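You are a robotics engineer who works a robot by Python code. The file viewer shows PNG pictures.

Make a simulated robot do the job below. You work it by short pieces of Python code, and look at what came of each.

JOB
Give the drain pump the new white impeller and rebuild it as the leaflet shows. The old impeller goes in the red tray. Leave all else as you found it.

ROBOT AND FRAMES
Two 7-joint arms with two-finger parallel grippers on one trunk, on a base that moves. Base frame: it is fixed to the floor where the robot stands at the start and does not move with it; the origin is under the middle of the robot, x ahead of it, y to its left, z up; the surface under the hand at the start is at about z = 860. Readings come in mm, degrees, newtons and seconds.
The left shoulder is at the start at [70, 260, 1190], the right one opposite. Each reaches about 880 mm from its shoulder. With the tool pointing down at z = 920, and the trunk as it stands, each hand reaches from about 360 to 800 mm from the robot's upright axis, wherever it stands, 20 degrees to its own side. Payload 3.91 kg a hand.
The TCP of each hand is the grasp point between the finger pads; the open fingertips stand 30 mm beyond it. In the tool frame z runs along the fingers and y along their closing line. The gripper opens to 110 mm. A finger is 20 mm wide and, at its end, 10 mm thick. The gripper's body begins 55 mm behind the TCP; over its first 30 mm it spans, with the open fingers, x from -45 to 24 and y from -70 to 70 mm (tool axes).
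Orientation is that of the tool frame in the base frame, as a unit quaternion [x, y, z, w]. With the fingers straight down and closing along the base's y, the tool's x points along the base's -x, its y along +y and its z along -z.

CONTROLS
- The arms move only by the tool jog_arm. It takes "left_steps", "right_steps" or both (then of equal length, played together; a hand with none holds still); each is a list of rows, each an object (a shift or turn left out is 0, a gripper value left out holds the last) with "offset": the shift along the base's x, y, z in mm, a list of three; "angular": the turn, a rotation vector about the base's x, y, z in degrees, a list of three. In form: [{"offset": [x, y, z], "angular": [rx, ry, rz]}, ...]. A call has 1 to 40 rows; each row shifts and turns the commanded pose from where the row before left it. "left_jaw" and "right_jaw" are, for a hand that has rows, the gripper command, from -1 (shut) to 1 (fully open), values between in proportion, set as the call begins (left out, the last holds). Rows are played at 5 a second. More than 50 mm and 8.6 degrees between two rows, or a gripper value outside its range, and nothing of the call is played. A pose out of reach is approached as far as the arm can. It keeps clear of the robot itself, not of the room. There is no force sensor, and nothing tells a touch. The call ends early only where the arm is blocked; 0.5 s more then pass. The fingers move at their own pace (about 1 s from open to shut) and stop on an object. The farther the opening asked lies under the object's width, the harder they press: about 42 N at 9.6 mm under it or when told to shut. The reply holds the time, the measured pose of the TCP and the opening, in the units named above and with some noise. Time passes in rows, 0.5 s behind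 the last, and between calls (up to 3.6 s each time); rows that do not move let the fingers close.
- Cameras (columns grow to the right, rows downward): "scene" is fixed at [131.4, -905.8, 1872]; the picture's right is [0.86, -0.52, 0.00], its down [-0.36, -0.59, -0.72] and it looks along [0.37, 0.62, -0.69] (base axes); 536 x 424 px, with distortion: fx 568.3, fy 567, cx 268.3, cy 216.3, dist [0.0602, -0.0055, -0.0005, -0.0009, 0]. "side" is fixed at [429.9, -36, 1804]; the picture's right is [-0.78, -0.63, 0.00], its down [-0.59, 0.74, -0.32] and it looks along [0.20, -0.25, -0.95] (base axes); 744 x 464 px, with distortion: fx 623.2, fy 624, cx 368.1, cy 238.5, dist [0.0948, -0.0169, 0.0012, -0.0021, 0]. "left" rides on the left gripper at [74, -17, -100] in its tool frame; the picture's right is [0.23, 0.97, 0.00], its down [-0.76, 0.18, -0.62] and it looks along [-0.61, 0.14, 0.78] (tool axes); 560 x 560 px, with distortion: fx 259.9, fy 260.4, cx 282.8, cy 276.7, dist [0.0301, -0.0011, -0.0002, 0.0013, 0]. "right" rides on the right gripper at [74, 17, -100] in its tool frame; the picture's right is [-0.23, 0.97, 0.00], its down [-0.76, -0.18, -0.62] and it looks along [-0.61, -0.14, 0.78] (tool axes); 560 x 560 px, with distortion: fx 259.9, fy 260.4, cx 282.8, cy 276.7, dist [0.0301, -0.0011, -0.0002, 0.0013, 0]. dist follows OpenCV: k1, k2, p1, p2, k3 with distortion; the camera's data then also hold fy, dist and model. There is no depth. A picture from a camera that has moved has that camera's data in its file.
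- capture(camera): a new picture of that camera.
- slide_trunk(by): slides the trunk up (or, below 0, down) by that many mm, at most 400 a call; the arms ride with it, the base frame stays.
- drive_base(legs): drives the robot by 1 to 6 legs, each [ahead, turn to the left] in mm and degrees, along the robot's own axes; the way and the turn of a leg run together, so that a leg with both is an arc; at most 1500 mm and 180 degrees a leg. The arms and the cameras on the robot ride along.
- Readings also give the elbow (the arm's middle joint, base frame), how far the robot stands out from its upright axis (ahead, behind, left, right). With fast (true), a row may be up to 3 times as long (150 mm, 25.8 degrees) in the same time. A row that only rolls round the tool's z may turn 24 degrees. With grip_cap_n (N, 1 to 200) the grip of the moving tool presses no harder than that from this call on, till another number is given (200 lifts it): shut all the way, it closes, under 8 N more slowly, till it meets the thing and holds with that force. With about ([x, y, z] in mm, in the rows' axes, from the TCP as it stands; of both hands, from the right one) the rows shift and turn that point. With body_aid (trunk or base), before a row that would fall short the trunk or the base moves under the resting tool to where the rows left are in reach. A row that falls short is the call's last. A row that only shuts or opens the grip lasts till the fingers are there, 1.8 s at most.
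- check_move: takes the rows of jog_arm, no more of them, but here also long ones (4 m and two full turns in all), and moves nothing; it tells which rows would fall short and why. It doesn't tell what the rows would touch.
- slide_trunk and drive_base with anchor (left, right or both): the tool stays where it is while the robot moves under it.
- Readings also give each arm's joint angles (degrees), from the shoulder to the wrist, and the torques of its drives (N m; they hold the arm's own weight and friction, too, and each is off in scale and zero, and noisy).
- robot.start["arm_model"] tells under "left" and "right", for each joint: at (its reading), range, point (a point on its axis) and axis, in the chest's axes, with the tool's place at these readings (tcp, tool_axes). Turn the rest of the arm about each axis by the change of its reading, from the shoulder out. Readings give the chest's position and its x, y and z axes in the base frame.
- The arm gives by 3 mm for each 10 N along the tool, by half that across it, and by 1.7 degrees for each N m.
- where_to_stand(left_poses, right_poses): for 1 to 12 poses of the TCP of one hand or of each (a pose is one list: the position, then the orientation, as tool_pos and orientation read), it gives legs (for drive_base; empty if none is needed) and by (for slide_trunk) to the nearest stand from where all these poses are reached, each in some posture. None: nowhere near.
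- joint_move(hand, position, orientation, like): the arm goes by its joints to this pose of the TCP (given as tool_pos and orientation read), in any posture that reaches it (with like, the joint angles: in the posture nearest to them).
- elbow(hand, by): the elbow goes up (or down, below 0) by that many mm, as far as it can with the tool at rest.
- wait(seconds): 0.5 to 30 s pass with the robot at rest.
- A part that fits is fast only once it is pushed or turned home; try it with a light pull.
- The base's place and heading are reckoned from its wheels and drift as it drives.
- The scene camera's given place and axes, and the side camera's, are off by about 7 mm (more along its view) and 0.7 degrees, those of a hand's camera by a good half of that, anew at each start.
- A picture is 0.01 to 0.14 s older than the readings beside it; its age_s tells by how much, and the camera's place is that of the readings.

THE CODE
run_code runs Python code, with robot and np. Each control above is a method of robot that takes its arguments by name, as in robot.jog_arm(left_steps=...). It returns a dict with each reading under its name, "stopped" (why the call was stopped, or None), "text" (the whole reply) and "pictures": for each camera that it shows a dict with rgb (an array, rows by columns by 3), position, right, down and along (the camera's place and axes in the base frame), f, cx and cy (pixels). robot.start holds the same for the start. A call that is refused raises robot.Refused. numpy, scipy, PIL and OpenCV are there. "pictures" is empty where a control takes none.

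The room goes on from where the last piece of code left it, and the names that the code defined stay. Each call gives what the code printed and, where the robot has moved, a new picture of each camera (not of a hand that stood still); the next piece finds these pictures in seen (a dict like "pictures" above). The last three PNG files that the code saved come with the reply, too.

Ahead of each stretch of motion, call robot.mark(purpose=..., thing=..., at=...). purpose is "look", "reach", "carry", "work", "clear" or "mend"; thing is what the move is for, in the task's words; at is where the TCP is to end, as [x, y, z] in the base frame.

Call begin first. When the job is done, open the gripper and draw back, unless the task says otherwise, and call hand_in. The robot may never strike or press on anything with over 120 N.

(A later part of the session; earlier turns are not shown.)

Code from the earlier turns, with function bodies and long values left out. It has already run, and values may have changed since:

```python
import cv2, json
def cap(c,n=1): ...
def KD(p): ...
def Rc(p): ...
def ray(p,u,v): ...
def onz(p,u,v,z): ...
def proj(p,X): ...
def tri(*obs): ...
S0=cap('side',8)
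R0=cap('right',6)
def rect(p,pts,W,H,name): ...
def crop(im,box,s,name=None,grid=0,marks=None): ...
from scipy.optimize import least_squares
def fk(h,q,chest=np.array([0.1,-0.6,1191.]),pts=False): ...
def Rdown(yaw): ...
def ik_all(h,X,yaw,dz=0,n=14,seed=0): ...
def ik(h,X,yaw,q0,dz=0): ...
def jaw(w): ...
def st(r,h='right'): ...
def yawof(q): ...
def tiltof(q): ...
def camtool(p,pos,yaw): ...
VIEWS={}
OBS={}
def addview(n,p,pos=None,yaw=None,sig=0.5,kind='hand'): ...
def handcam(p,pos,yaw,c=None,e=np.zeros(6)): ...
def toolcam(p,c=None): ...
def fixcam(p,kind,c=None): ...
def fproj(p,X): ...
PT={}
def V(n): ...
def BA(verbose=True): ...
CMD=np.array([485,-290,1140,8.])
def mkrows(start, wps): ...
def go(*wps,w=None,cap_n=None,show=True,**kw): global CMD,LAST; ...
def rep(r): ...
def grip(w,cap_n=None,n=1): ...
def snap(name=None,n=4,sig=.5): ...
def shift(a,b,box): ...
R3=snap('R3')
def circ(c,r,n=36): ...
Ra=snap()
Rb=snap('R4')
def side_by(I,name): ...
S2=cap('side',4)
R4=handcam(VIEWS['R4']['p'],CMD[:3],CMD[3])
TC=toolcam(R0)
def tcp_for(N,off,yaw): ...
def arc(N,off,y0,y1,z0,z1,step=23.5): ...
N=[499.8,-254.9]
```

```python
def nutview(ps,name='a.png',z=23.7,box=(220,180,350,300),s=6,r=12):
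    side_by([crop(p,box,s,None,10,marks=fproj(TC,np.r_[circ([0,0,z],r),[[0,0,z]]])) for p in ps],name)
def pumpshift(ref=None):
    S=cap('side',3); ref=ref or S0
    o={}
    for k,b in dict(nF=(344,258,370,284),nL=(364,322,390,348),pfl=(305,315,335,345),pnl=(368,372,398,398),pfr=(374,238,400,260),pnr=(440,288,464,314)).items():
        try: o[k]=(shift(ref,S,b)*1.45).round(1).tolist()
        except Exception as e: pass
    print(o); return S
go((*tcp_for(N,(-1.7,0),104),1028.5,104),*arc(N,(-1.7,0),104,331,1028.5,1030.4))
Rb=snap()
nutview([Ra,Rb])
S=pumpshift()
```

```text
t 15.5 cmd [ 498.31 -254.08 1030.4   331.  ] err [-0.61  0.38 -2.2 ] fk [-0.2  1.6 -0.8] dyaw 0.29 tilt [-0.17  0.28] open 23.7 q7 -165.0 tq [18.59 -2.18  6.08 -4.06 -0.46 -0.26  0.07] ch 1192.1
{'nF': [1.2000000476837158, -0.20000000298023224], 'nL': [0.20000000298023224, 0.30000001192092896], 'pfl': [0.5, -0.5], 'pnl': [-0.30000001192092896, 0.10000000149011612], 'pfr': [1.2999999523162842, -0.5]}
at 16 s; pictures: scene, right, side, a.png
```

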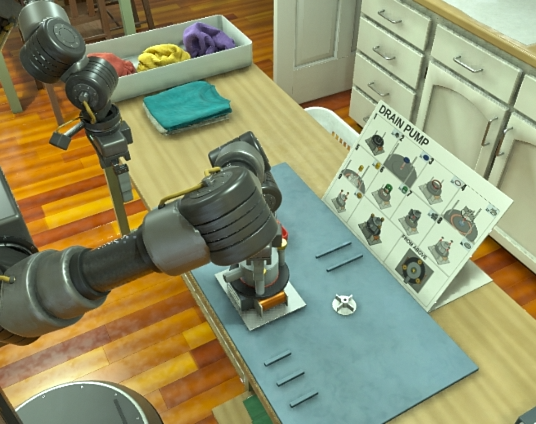

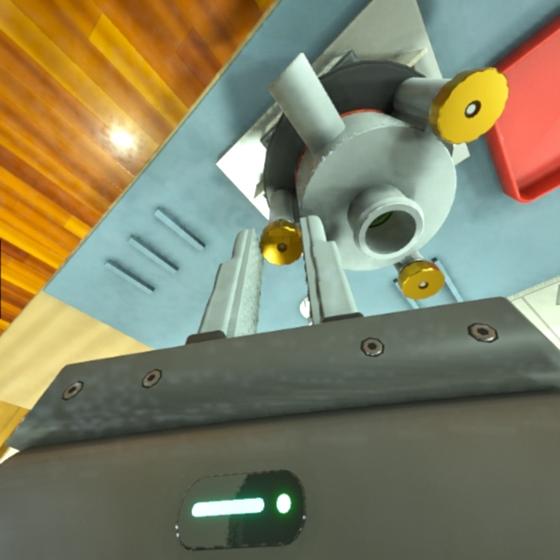

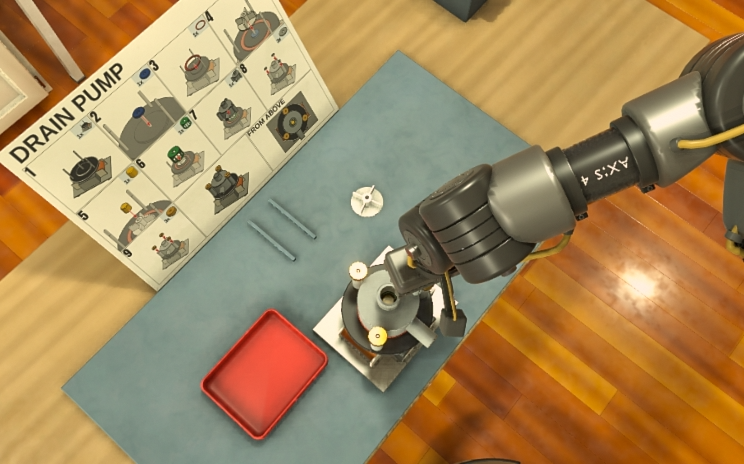

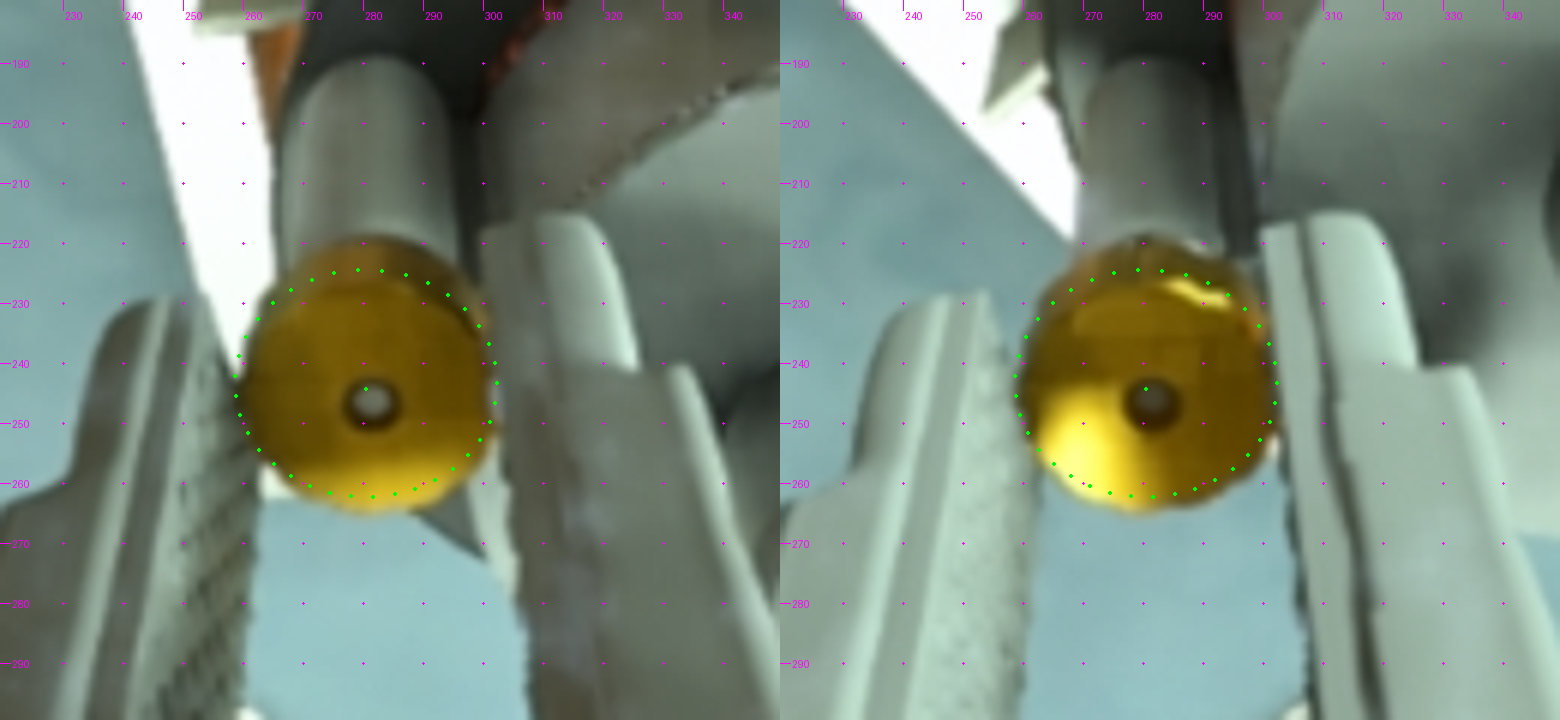

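```python
from scipy.ndimage import map_coordinates, gaussian_filter1d
def fitcirc(cam,c,r,arcs=((0,360),),srch=2.0,freer=False,chan=None,sign=0,it=2,step=4):
    c=np.array(c,float); im=cam['rgb'].astype(float)
    if chan is not None: im=chan(im)[...,None]
    ang=np.radians(np.concatenate([np.arange(a,b,step) for a,b in arcs]))
    for k in range(it):
        ts=np.arange(-srch,srch+.01,.1); pts=[];ws=[]
        for a in ang:
            X=np.c_[c[0]+(r+ts)*np.cos(a),c[1]+(r+ts)*np.sin(a),np.full(len(ts),c[2])]; uv=fproj(cam,X)
            pr=np.stack([map_coordinates(im[...,j],[uv[:,1],uv[:,0]],order=1) for j in range(im.shape[2])],1)
            g=gaussian_filter1d(pr,3,axis=0,order=1,mode='nearest')
            g=np.linalg.norm(g,axis=1) if not sign else g[:,0]*sign
            i=np.argmax(g)
            if 0<i<len(ts)-1:
                lo,hi=max(0,i-5),min(len(ts),i+6); w=np.clip(g[lo:hi]-.7*g[i],0,None); pts.append((X[lo:hi]*w[:,None]).sum(0)/w.sum()); ws.append(g[i])
        pts=np.array(pts)
        s=least_squares(lambda x:np.hypot(pts[:,0]-x[0],pts[:,1]-x[1])-(x[2] if freer else r),[c[0],c[1],r] if freer else c[:2],loss='cauchy',f_scale=.2)
        c[:2]=s.x[:2]; r=s.x[2] if freer else r; srch=max(1.,srch*.6)
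    return c,round(float(r),2),round(float(np.median(np.abs(s.fun))),2),len(pts)
def tc(p): return toolcam(p)
for p in (R3,Ra,Rb): print(fitcirc(tc(p),[-1,0,23.7],11.8,((120,240),),freer=False),fitcirc(tc(p),[-1.5,0,23.7],2.7,srch=1,freer=True,chan=lambda im:im[...,0]-im[...,2],sign=1))
N=[499.3,-255.0]
go((*N,1029,331),(*N,1029,331),w=34,show=False)
go((*N,1029,0))
Ra=snap(); print(fitcirc(tc(Ra),[0,0,23.7],11.8,((80,280),),freer=True),fitcirc(tc(Ra),[0,0,23.7],2.7,srch=1.5,freer=True,chan=lambda im:im[...,0]-im[...,2],sign=1))
nutview([Ra])
```

```text
(array([-0.81, -1.23, 23.7 ]), 11.8, 0.13, 30) (array([-0.93, -1.03, 23.7 ]), 2.57, 0.04, 90)
(array([-2.05,  0.2 , 23.7 ]), 11.8, 0.19, 30) (array([-1.83,  0.15, 23.7 ]), 2.57, 0.11, 90)
(array([-1.92,  0.02, 23.7 ]), 11.8, 0.11, 30) (array([-1.9 ,  0.14, 23.7 ]), 2.65, 0.1, 90)
t 19.7 cmd [ 499.3 -255.  1029.     0. ] err [ 0.3  2.1 -1. ] fk [0.3 1.1 0.8] dyaw -0.23 tilt [-0.12 -0.23] open 33.7 q7 164.7 tq [16.44 -2.52  6.46 -2.06  0.07 -0.09 -0.03] ch 1191.7
(array([ 0.42, -0.01, 23.7 ]), 12.02, 0.12, 50) (array([ 0.16, -0.01, 23.7 ]), 2.6, 0.09, 90)
at 20 s; pictures: scene, right, side, a.png
```

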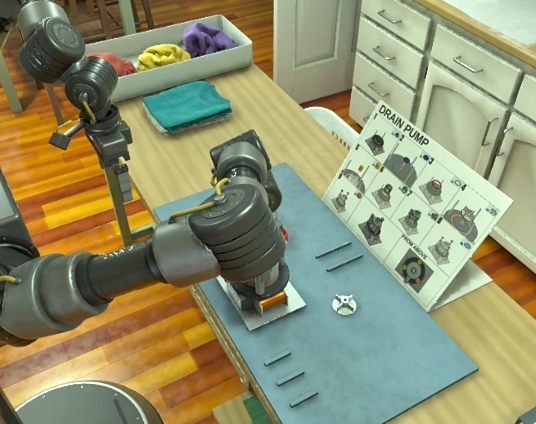

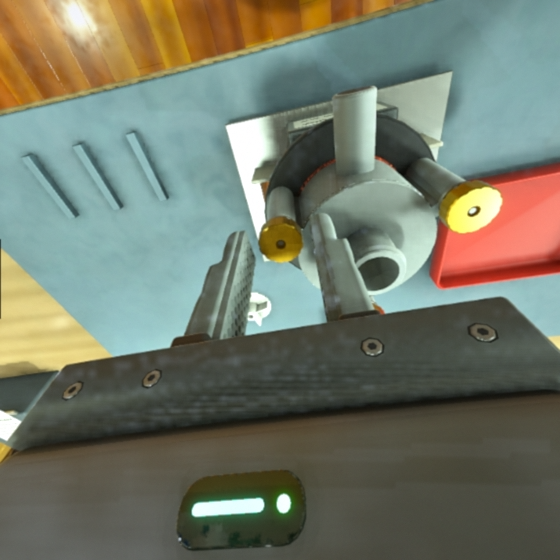

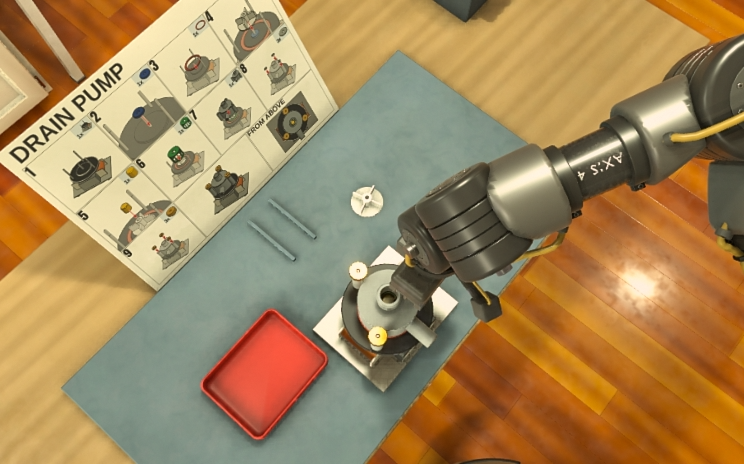

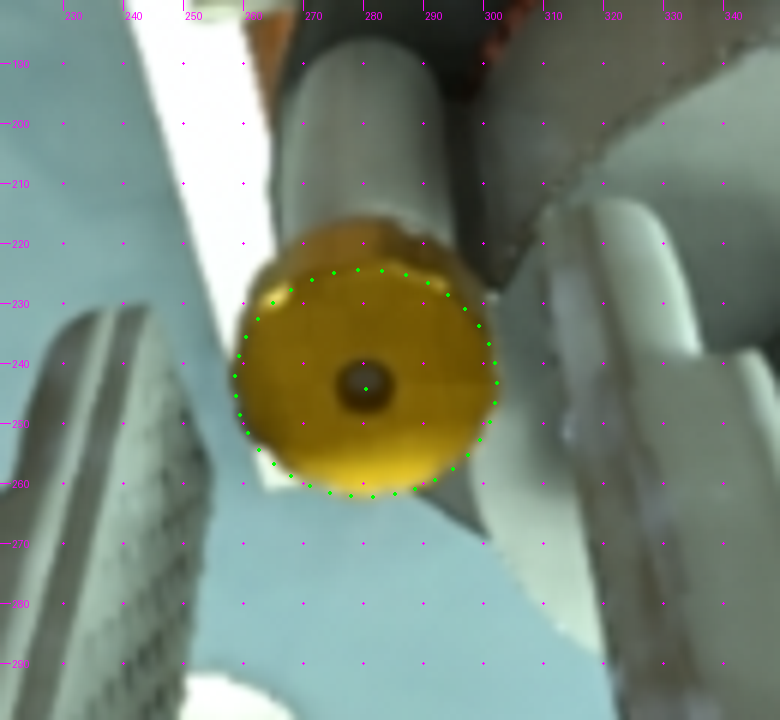

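```python
def hole(p,z=23.7,c=(0,0)): return fitcirc(tc(p),[c[0],c[1],z],2.6,srch=1.5,freer=True,chan=lambda im:im[...,0]-im[...,2],sign=1,it=3)
grip(0)
Ra=snap(); print(hole(Ra))
go(*arc(N,(0,0),0,333,1029,1031.5))
Rb=snap(); print(hole(Rb)); nutview([Ra,Rb]); S=pumpshift()
```

```text
t 20.5 cmd [ 499.3 -255.  1029.     0. ] err [-0.8  0.2 -0.4] fk [-1.   0.4  0.4] dyaw -0.23 tilt [-0.12 -0.34] open 23.2 q7 164.6 tq [15.61 -2.38  6.06 -1.92  0.32 -0.22  0.12] ch 1190.6
(array([-0.07,  0.31, 23.7 ]), 2.56, 0.13, 90)
t 24.0 cmd [ 499.3 -255.  1031.5  333. ] err [-0.3  0.4 -0.8] fk [-1.1  0.2 -2.4] dyaw 0.04 tilt [0.05 0.22] open 23.4 q7 -166.4 tq [17.88 -1.54  5.63 -4.1  -0.75 -0.24  0.02] ch 1189.2
(array([ 0.17,  0.32, 23.7 ]), 2.63, 0.05, 90)
{'nF': [1.2000000476837158, -0.20000000298023224], 'nL': [0.20000000298023224, 0.30000001192092896], 'pfl': [0.6000000238418579, -0.5], 'pnl': [-0.30000001192092896, 0.20000000298023224], 'pfr': [1.2999999523162842, -0.6000000238418579], 'pnr': [-11.800000190734863, -1.2000000476837158]}
at 24 s; pictures: scene, right, side, a.png
```

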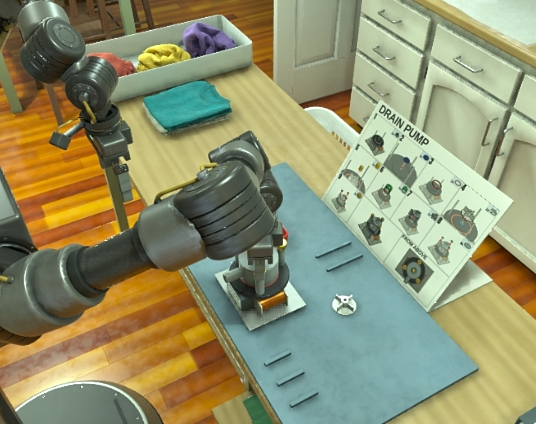

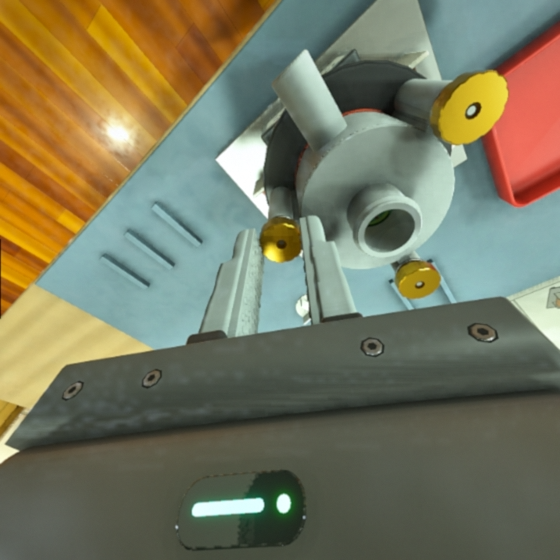

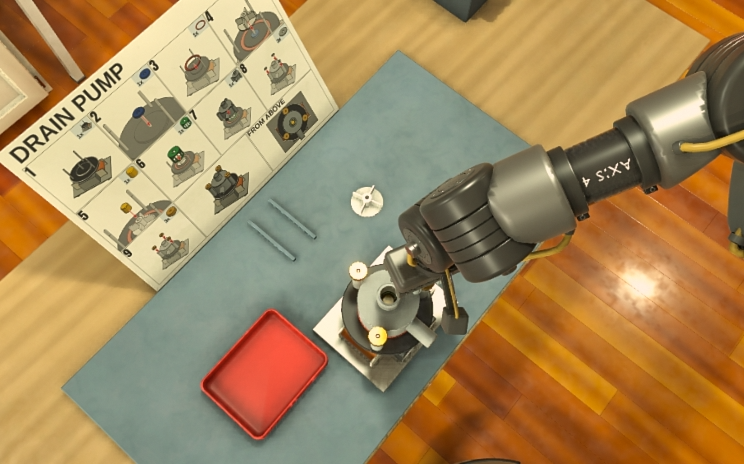

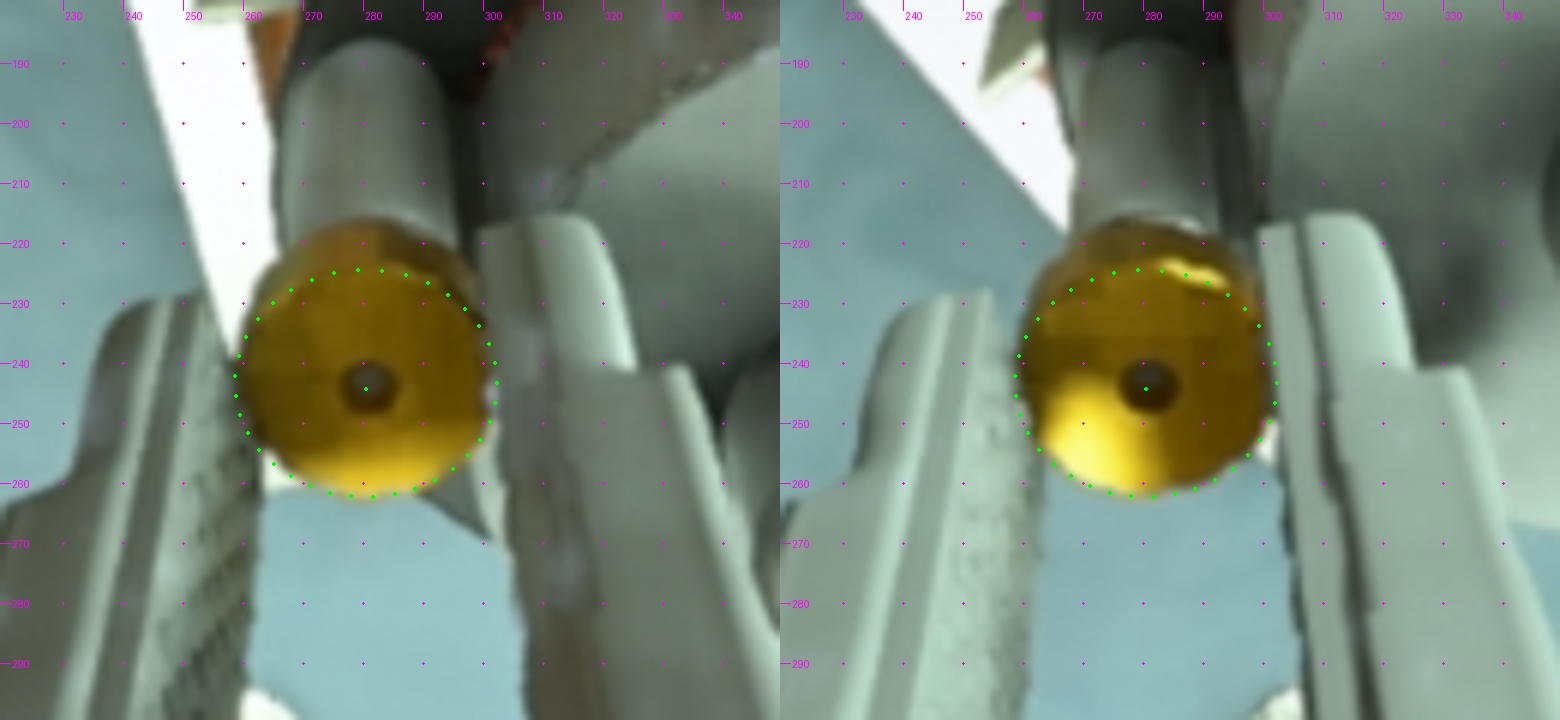

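```python
def back(N,z,y0,w=34):
    return go((CMD[0],CMD[1],CMD[2],CMD[3]),(*N,z,CMD[3]-np.sign(CMD[3]-y0)*8),(*N,z,y0),w=w,show=False)
def stroke(N,y1,z1,off=(0,0),cap_n=None):
    return go(tuple(CMD),*arc(N,off,CMD[3],y1,CMD[2],z1),w=0,cap_n=cap_n)
back(N,1029.8,0); Ra=snap(); print(hole(Ra))
stroke(N,333,1032.5); Rb=snap(); print(hole(Rb)); nutview([Ra,Rb])
```

```text
(array([ 0.87,  1.33, 23.7 ]), 2.66, 0.12, 90)
t 32.0 cmd [ 499.3 -255.  1032.5  333. ] err [ 0.  -0.7 -1.8] fk [ 0.4 -0.5 -0.8] dyaw -0.07 tilt [-0.08  0.14] open 22.2 q7 -167.2 tq [19.12 -1.44  6.78 -4.03 -0.29 -0.21  0.02] ch 1190.0
(array([ 1.26,  0.35, 23.7 ]), 2.64, 0.13, 90)
at 32 s; pictures: scene, side, a.png
```

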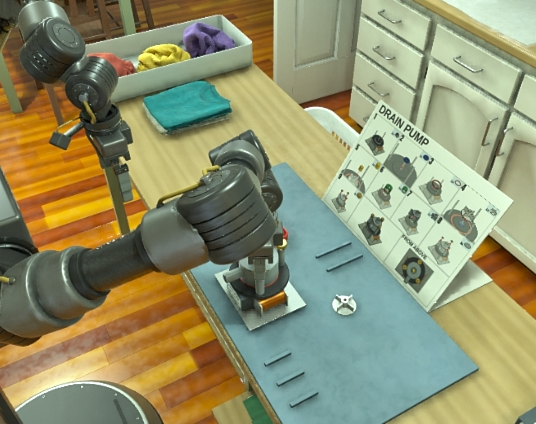

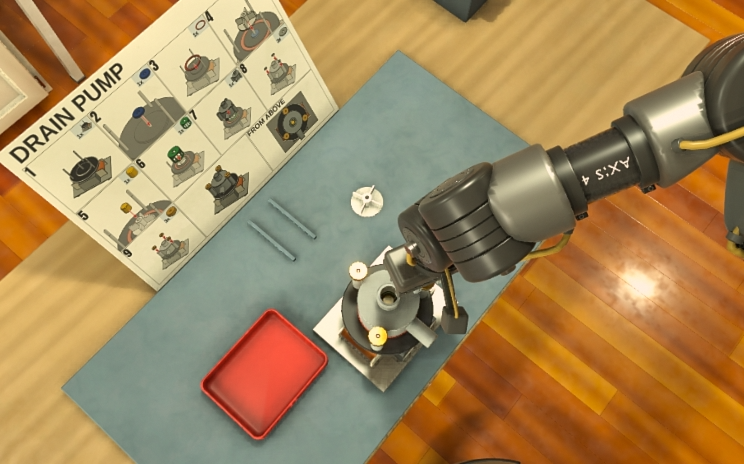

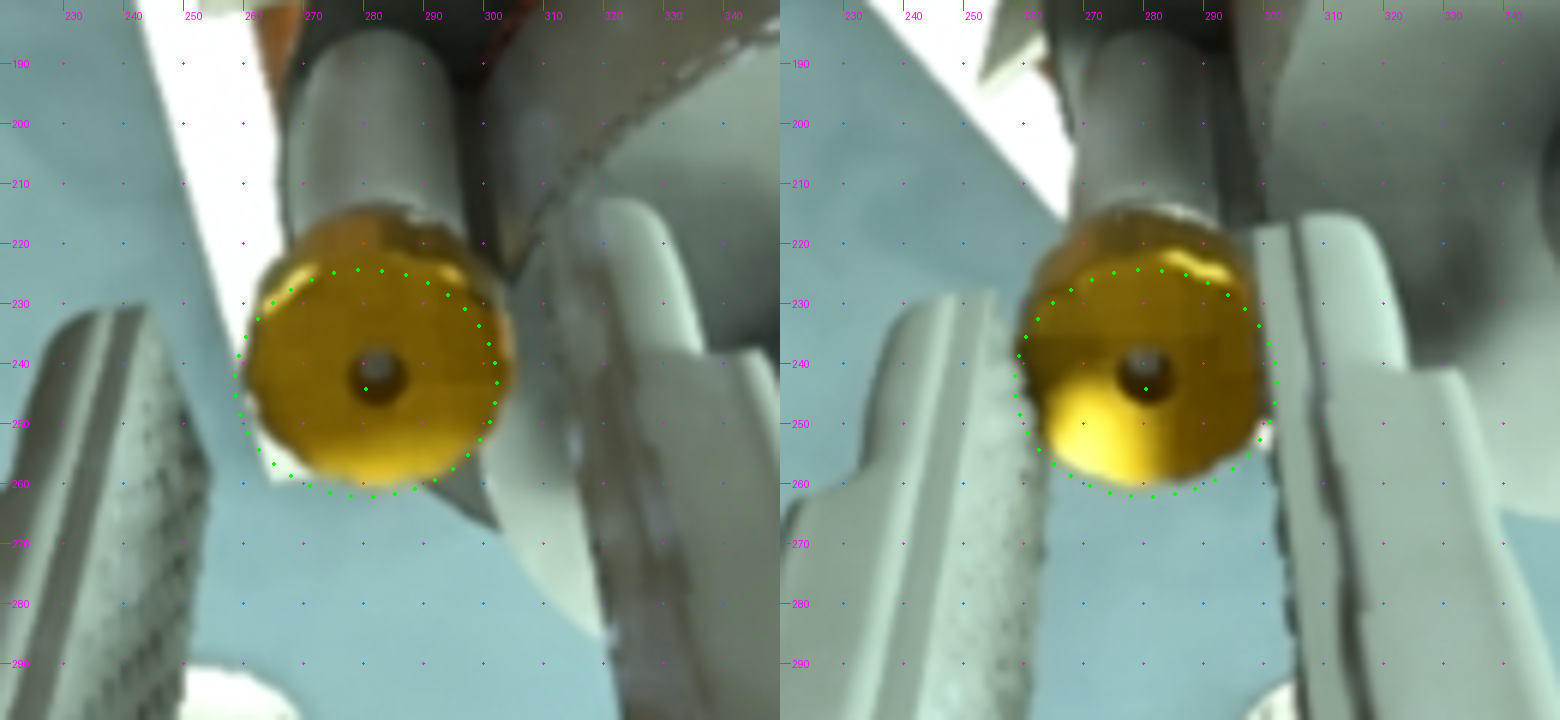

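```python
back(N,1029.0,0); Ra=snap(); print(hole(Ra))
stroke(N,333,1031.7); Rb=snap(); print(hole(Rb)); nutview([Ra,Rb]); S=pumpshift()
```

```text
(array([-0.79,  1.47, 23.7 ]), 2.7, 0.03, 90)
t 40.4 cmd [ 499.3 -255.  1031.7  333. ] err [ 1.  -1.1 -2.4] fk [ 0.  -1.2 -1.1] dyaw 0.40 tilt [-0.14 -0.09] open 23.7 q7 -167.5 tq [18.76 -1.76  7.63 -3.99  0.72 -0.15  0.  ] ch 1189.8
(array([-1.13,  0.11, 23.7 ]), 2.74, 0.09, 90)
{'nF': [1.2999999523162842, -1.7000000476837158], 'nL': [1.7999999523162842, -1.7000000476837158], 'pfl': [1.7999999523162842, -1.2000000476837158], 'pnl': [2.700000047683716, -1.7000000476837158], 'pfr': [0.699999988079071, -2.700000047683716], 'pnr': [-10.800000190734863, -3.200000047683716]}
at 40 s; pictures: scene, side, a.png
```

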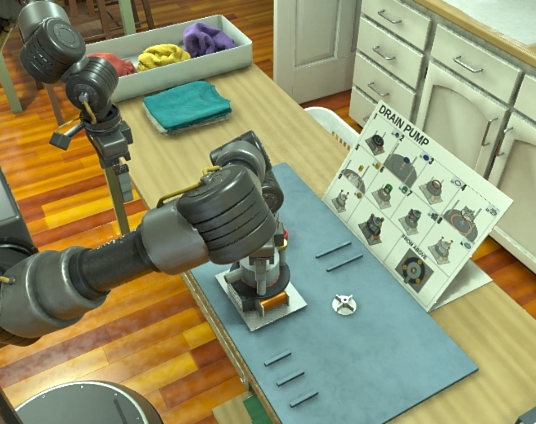

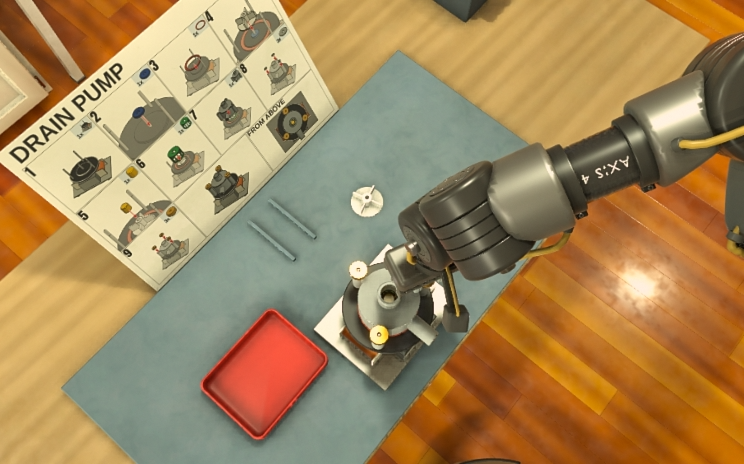

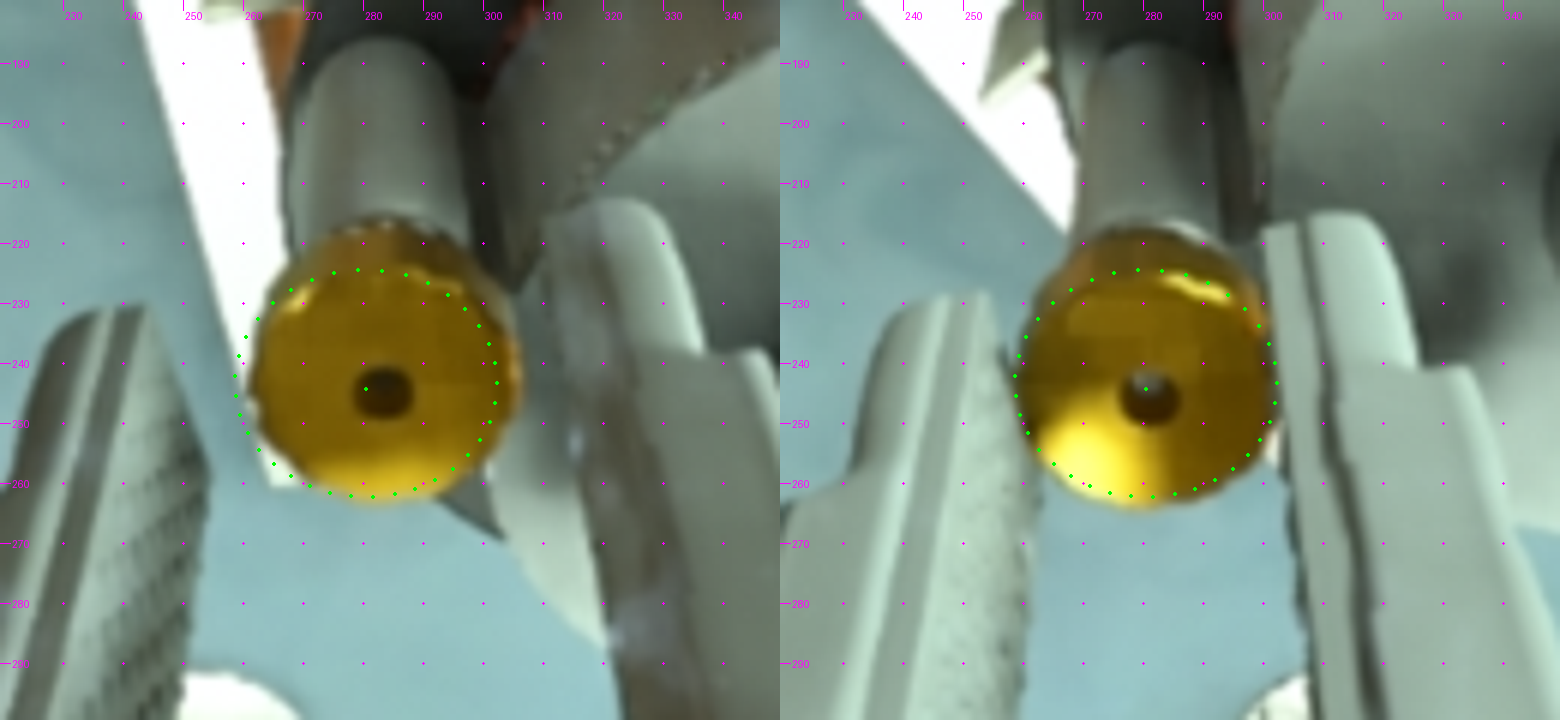

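```python
FEAT=dict(nF=((356.8,270),1004.5,13),nL=((377,335.3),1004.5,13),nR=((424.3,279.4),1004.5,12),pfl=((311.3,329),881.3,11),pnl=((382.7,391.7),881.3,11),pfr=((387,244),881.3,11),pnr=((457.2,301),881.3,11))
PUMP=np.zeros(3); PC=np.array([527.04,-206.84])
def pumpT(X,T=None):
    T=PUMP if T is None else T; a=np.radians(T[2]); M=np.array([[np.cos(a),-np.sin(a)],[np.sin(a),np.cos(a)]])
    return (np.array(X[:2],float)-PC)@M.T+PC+T[:2]
def track(keys=None,verbose=True):
    global PUMP
    S=cap('side',3); cam=fixcam(S,'side'); A=[];B=[];ks=[]
    g0=cv2.cvtColor(S0['rgb'],cv2.COLOR_RGB2GRAY).astype(np.float32); g1=cv2.cvtColor(S['rgb'],cv2.COLOR_RGB2GRAY).astype(np.float32)
    for k,(uv,z,h) in FEAT.items():
        if keys and k not in keys: continue
        X=onz(cam,*uv,z); pr=fproj(cam,[*pumpT(X),z])[0]
        u,v=int(round(uv[0])),int(round(uv[1])); T=g0[v-h:v+h+1,u-h:u+h+1]
        w=np.array([[1,0,u-h+pr[0]-uv[0]],[0,1,v-h+pr[1]-uv[1]]],np.float32)
        try: cc,w=cv2.findTransformECC(T,g1,w,cv2.MOTION_TRANSLATION,(3,100,1e-6),None,1)
        except Exception: continue
        if cc<.93: continue
        A.append(X[:2]); B.append(onz(cam,uv[0]+w[0,2]-(u-h),uv[1]+w[1,2]-(v-h),z)[:2]); ks.append(k)
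    if len(A)>=2:
        s=least_squares(lambda T:np.ravel([pumpT(a,T)-b for a,b in zip(A,B)]),PUMP,loss='cauchy',f_scale=.3); PUMP=s.x
        if verbose: print('pump',PUMP,ks,'res',np.abs(s.fun).max().round(2))
    else: print('pump not tracked',ks)
    return PUMP
N0={k:PT[k][:2].copy() for k in ('nR','nL','nF')}
track(); N=pumpT(N0['nR']); print(N)
def stroke(N,y1,dz,off=(0,0),cap_n=None,pull=0):
    z=CMD[2]; W=[(*N,z,CMD[3])] if np.linalg.norm(CMD[:2]-N)>.6 else []
    W=[tuple(CMD)]+W+arc(N,off,CMD[3],y1,z,z+dz)
    if pull: W.append((*W[-1][:2],z+dz+pull,y1))
    return go(*W,w=0,cap_n=cap_n)
back(N,1030.0,0); Ra=snap(); print(hole(Ra))
stroke(N,333,.65,pull=2); Rb=snap(); print(hole(Rb)); nutview([Ra,Rb]); track()
```

```text
pump [ 0.04 -2.49  0.47] ['nF', 'pfl'] res 0.1
[ 500.14 -257.51]
(array([-0.47,  0.1 , 23.7 ]), 2.67, 0.05, 90)
t 48.8 cmd [ 500.14 -257.51 1032.65  333.  ] err [-0.84 -0.29  0.25] fk [0.3 1.9 1.6] dyaw 0.18 tilt [0.14 0.08] open 22.0 q7 -167.8 tq [16.02 -2.68  5.5  -2.45 -0.07  0.21  0.02] ch 1190.1
(array([ 0.53,  0.39, 23.7 ]), 2.69, 0.07, 90)
pump [-0.02 -2.56  0.44] ['nF', 'pfl'] res 0.0
at 49 s; pictures: scene, right, side, a.png
```

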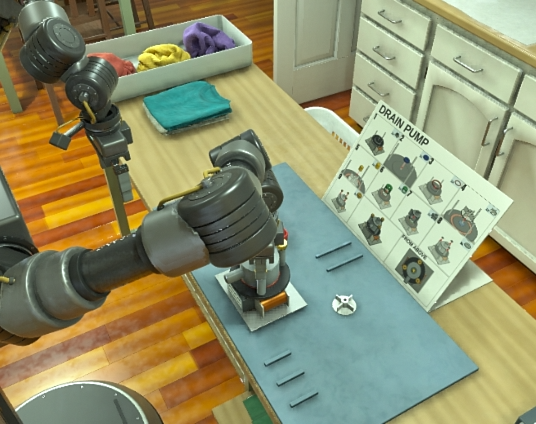

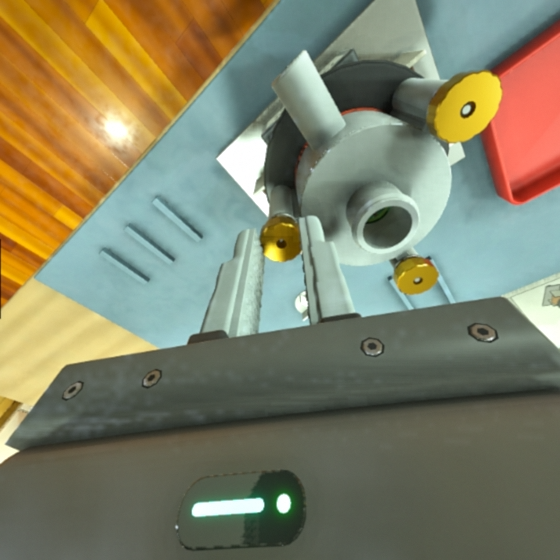

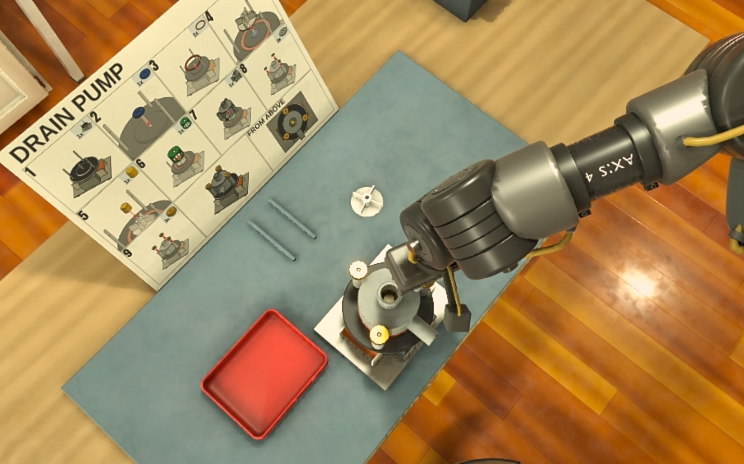

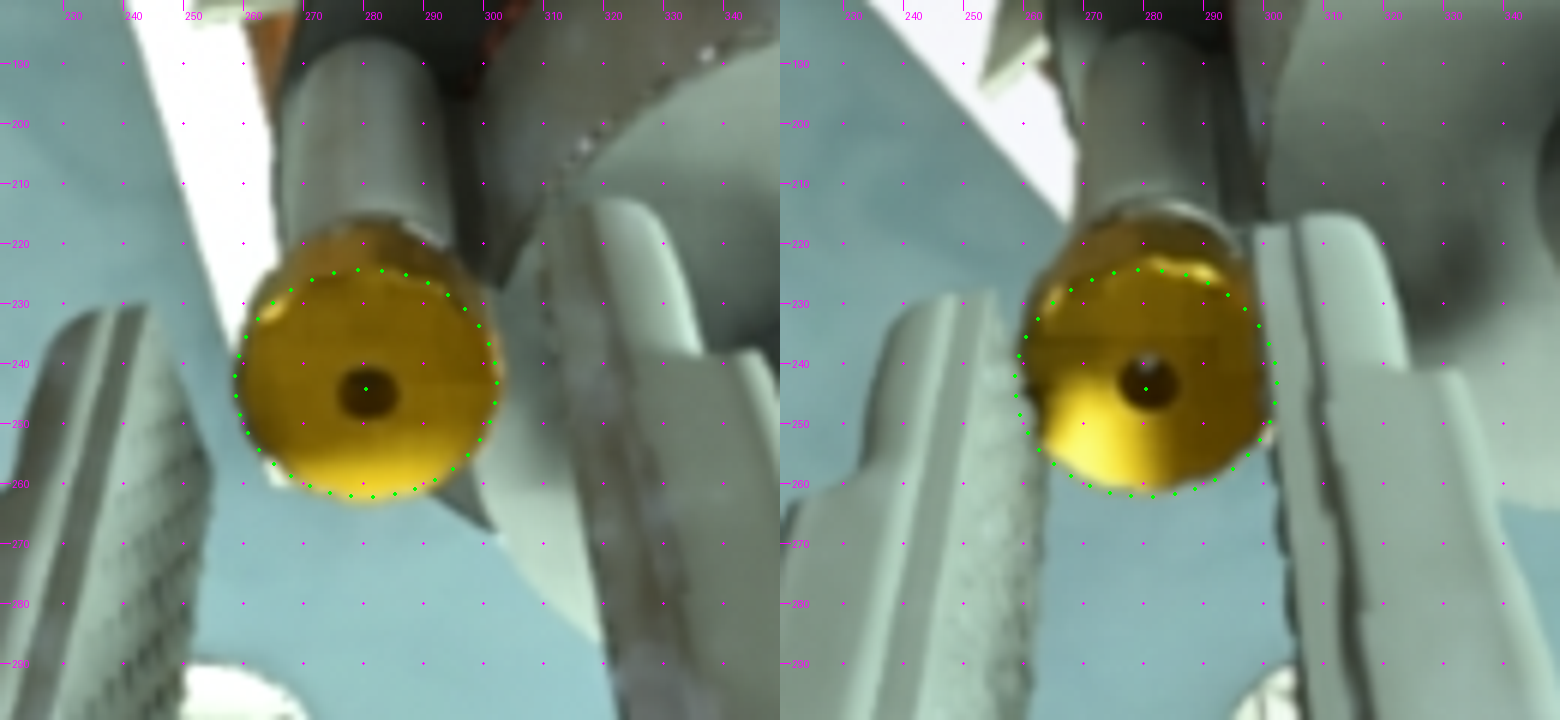

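```python
go((*N,1035.5,333))
Rc_=snap(); print(hole(Rc_)); nutview([Rb,Rc_]); track()
```

```text
t 49.3 cmd [ 500.14 -257.51 1035.5   333.  ] err [-0.04  0.91  1.5 ] fk [-0.   1.4  0.8] dyaw 0.18 tilt [0. 0.] open 22.0 q7 -168.0 tq [16.27 -2.81  6.09 -3.46 -0.05 -0.05  0.04] ch 1190.2
(array([ 0.48,  0.34, 23.7 ]), 2.61, 0.06, 90)
pump [-0.01 -2.57  0.46] ['nF', 'pfl'] res 0.0
at 49 s; pictures: scene, side, a.png
```

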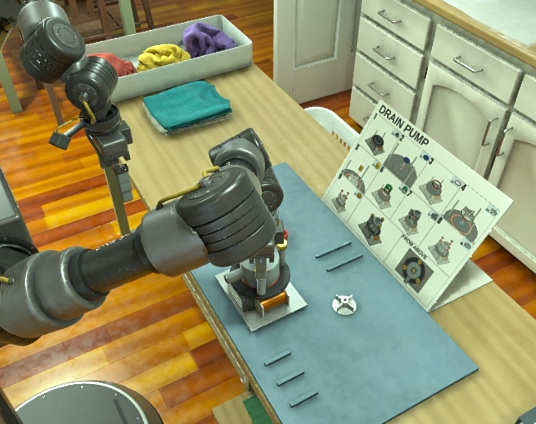

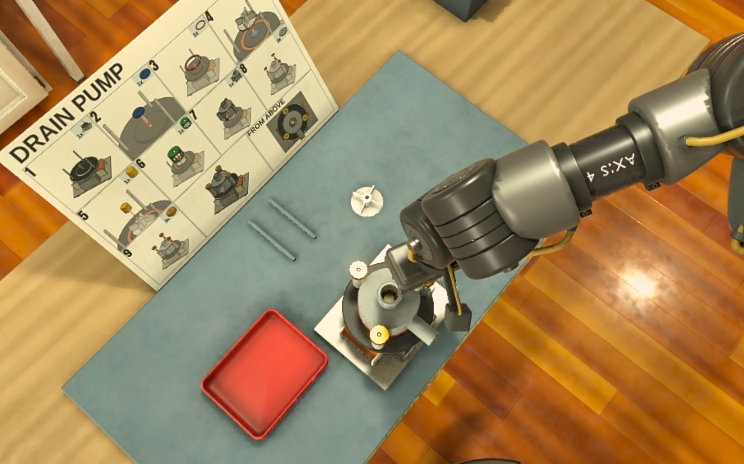

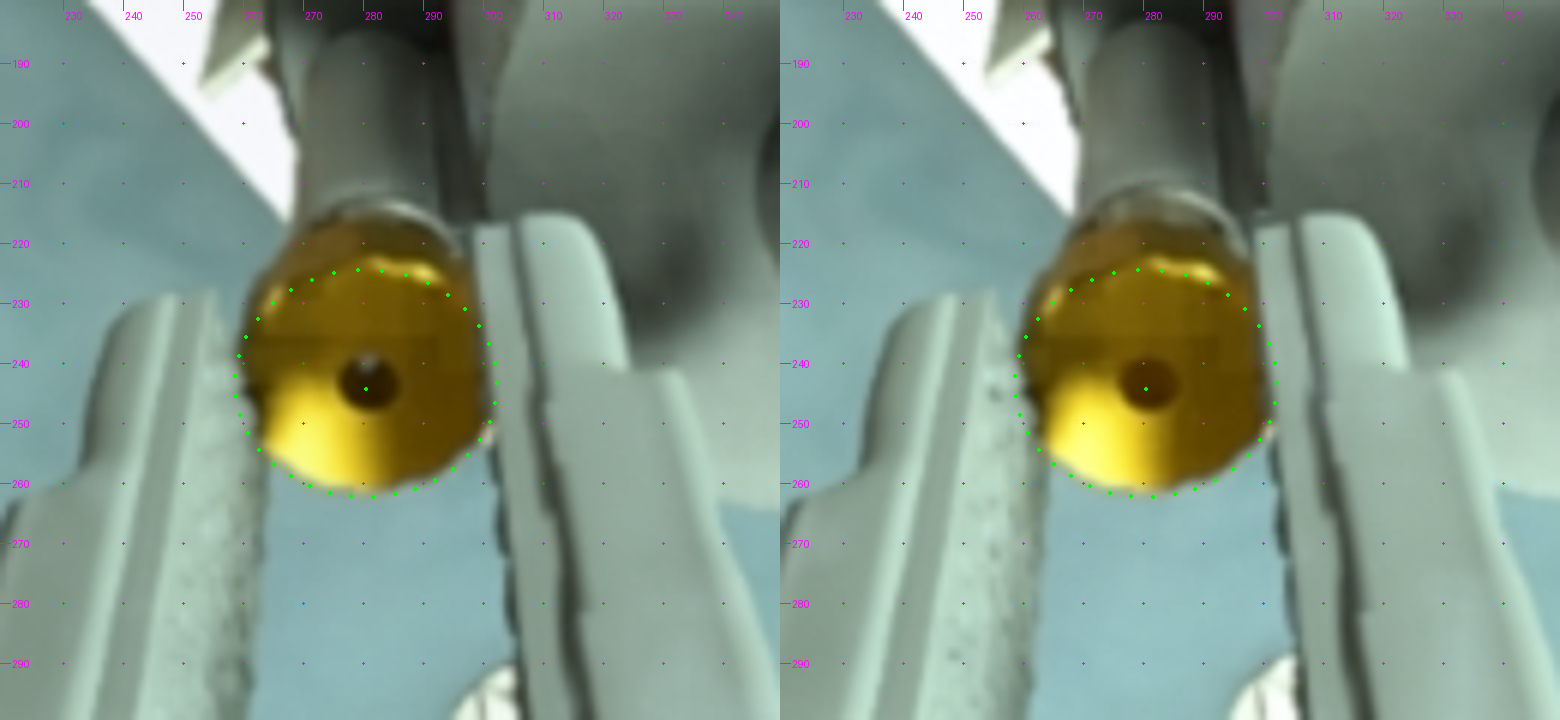

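```python
from scipy.interpolate import PchipInterpolator
def flow(pts,v=42,am=22,**kw):
    """smooth path through pts (x,y,z,yaw), eased at both ends"""
    Pn=np.array([CMD]+[np.array(p,float) for p in pts]); d=np.diff(Pn,axis=0)
    s=np.r_[0,np.cumsum(np.maximum(np.maximum(np.linalg.norm(d[:,:3],axis=1)/v,np.abs(d[:,3])/am),1e-3))]
    f=PchipInterpolator(s,Pn); u=np.linspace(0,s[-1],400); Q=f(u); dq=np.diff(Q,axis=0)
    a=np.r_[0,np.cumsum(np.maximum(np.linalg.norm(dq[:,:3],axis=1)/v,np.abs(dq[:,3])/am)+1e-9)]
    n=max(1,int(np.ceil(a[-1]+1))); w=np.ones(n); 
    if n>2: w[0]=w[-1]=.5
    t=np.cumsum(w)/w.sum()*a[-1]
    W=[(*f(np.interp(x,a,u)),50,25.5) for x in t]; W[-1]=(*Pn[-1],50,25.5)
    return W
def fgo(*W,**kw):
    rows,_=mkrows(CMD,W); need=any(abs(r['angular'][2])>8.55 for r in rows)
    return go(*W,fast=True,**kw) if need else go(*W,**kw)
robot.mark(purpose='carry',thing='right thumb nut, to the mat',at=[540,-375,910])
go((*N,1046,333,12),(*N,1062,333,20))
R5=snap('R5',sig=.8); C2=cap('scene',6)
crop(R5,(220,150,350,300),8,'a.png',10); crop(C2,(225,215,305,300),12,'b.png',10)
fgo(*flow([(508,-300,1065,290),(535,-365,1030,205),(540,-375,985,180),(540,-375,935,180)]))
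R6=snap('R6',sig=.8); C3=cap('scene',6)
crop(C3,(270,280,350,370),12,'c.png',10)
```

```text
t 50.0 cmd [ 500.14 -257.51 1062.    333.  ] err [0.16 0.41 2.8 ] fk [ 0.5 -0.6  1.9] dyaw 0.18 tilt [0.19 0.31] open 22.0 q7 -169.1 tq [16.07 -2.92  5.76 -3.39 -0.04  0.   -0.01] ch 1191.3
t 52.5 cmd [ 540. -375.  935.  180.] err [ 2.5 -0.3  1.7] fk [2.8 1.2 1.3] dyaw 0.11 tilt [0.23 0.  ] open 22.0 q7 -40.0 tq [17.15 -3.34  6.16 -1.34  0.09 -0.1   0.01] ch 1188.7
at 53 s; pictures: scene, right, side, a.png, b.png, c.png
```

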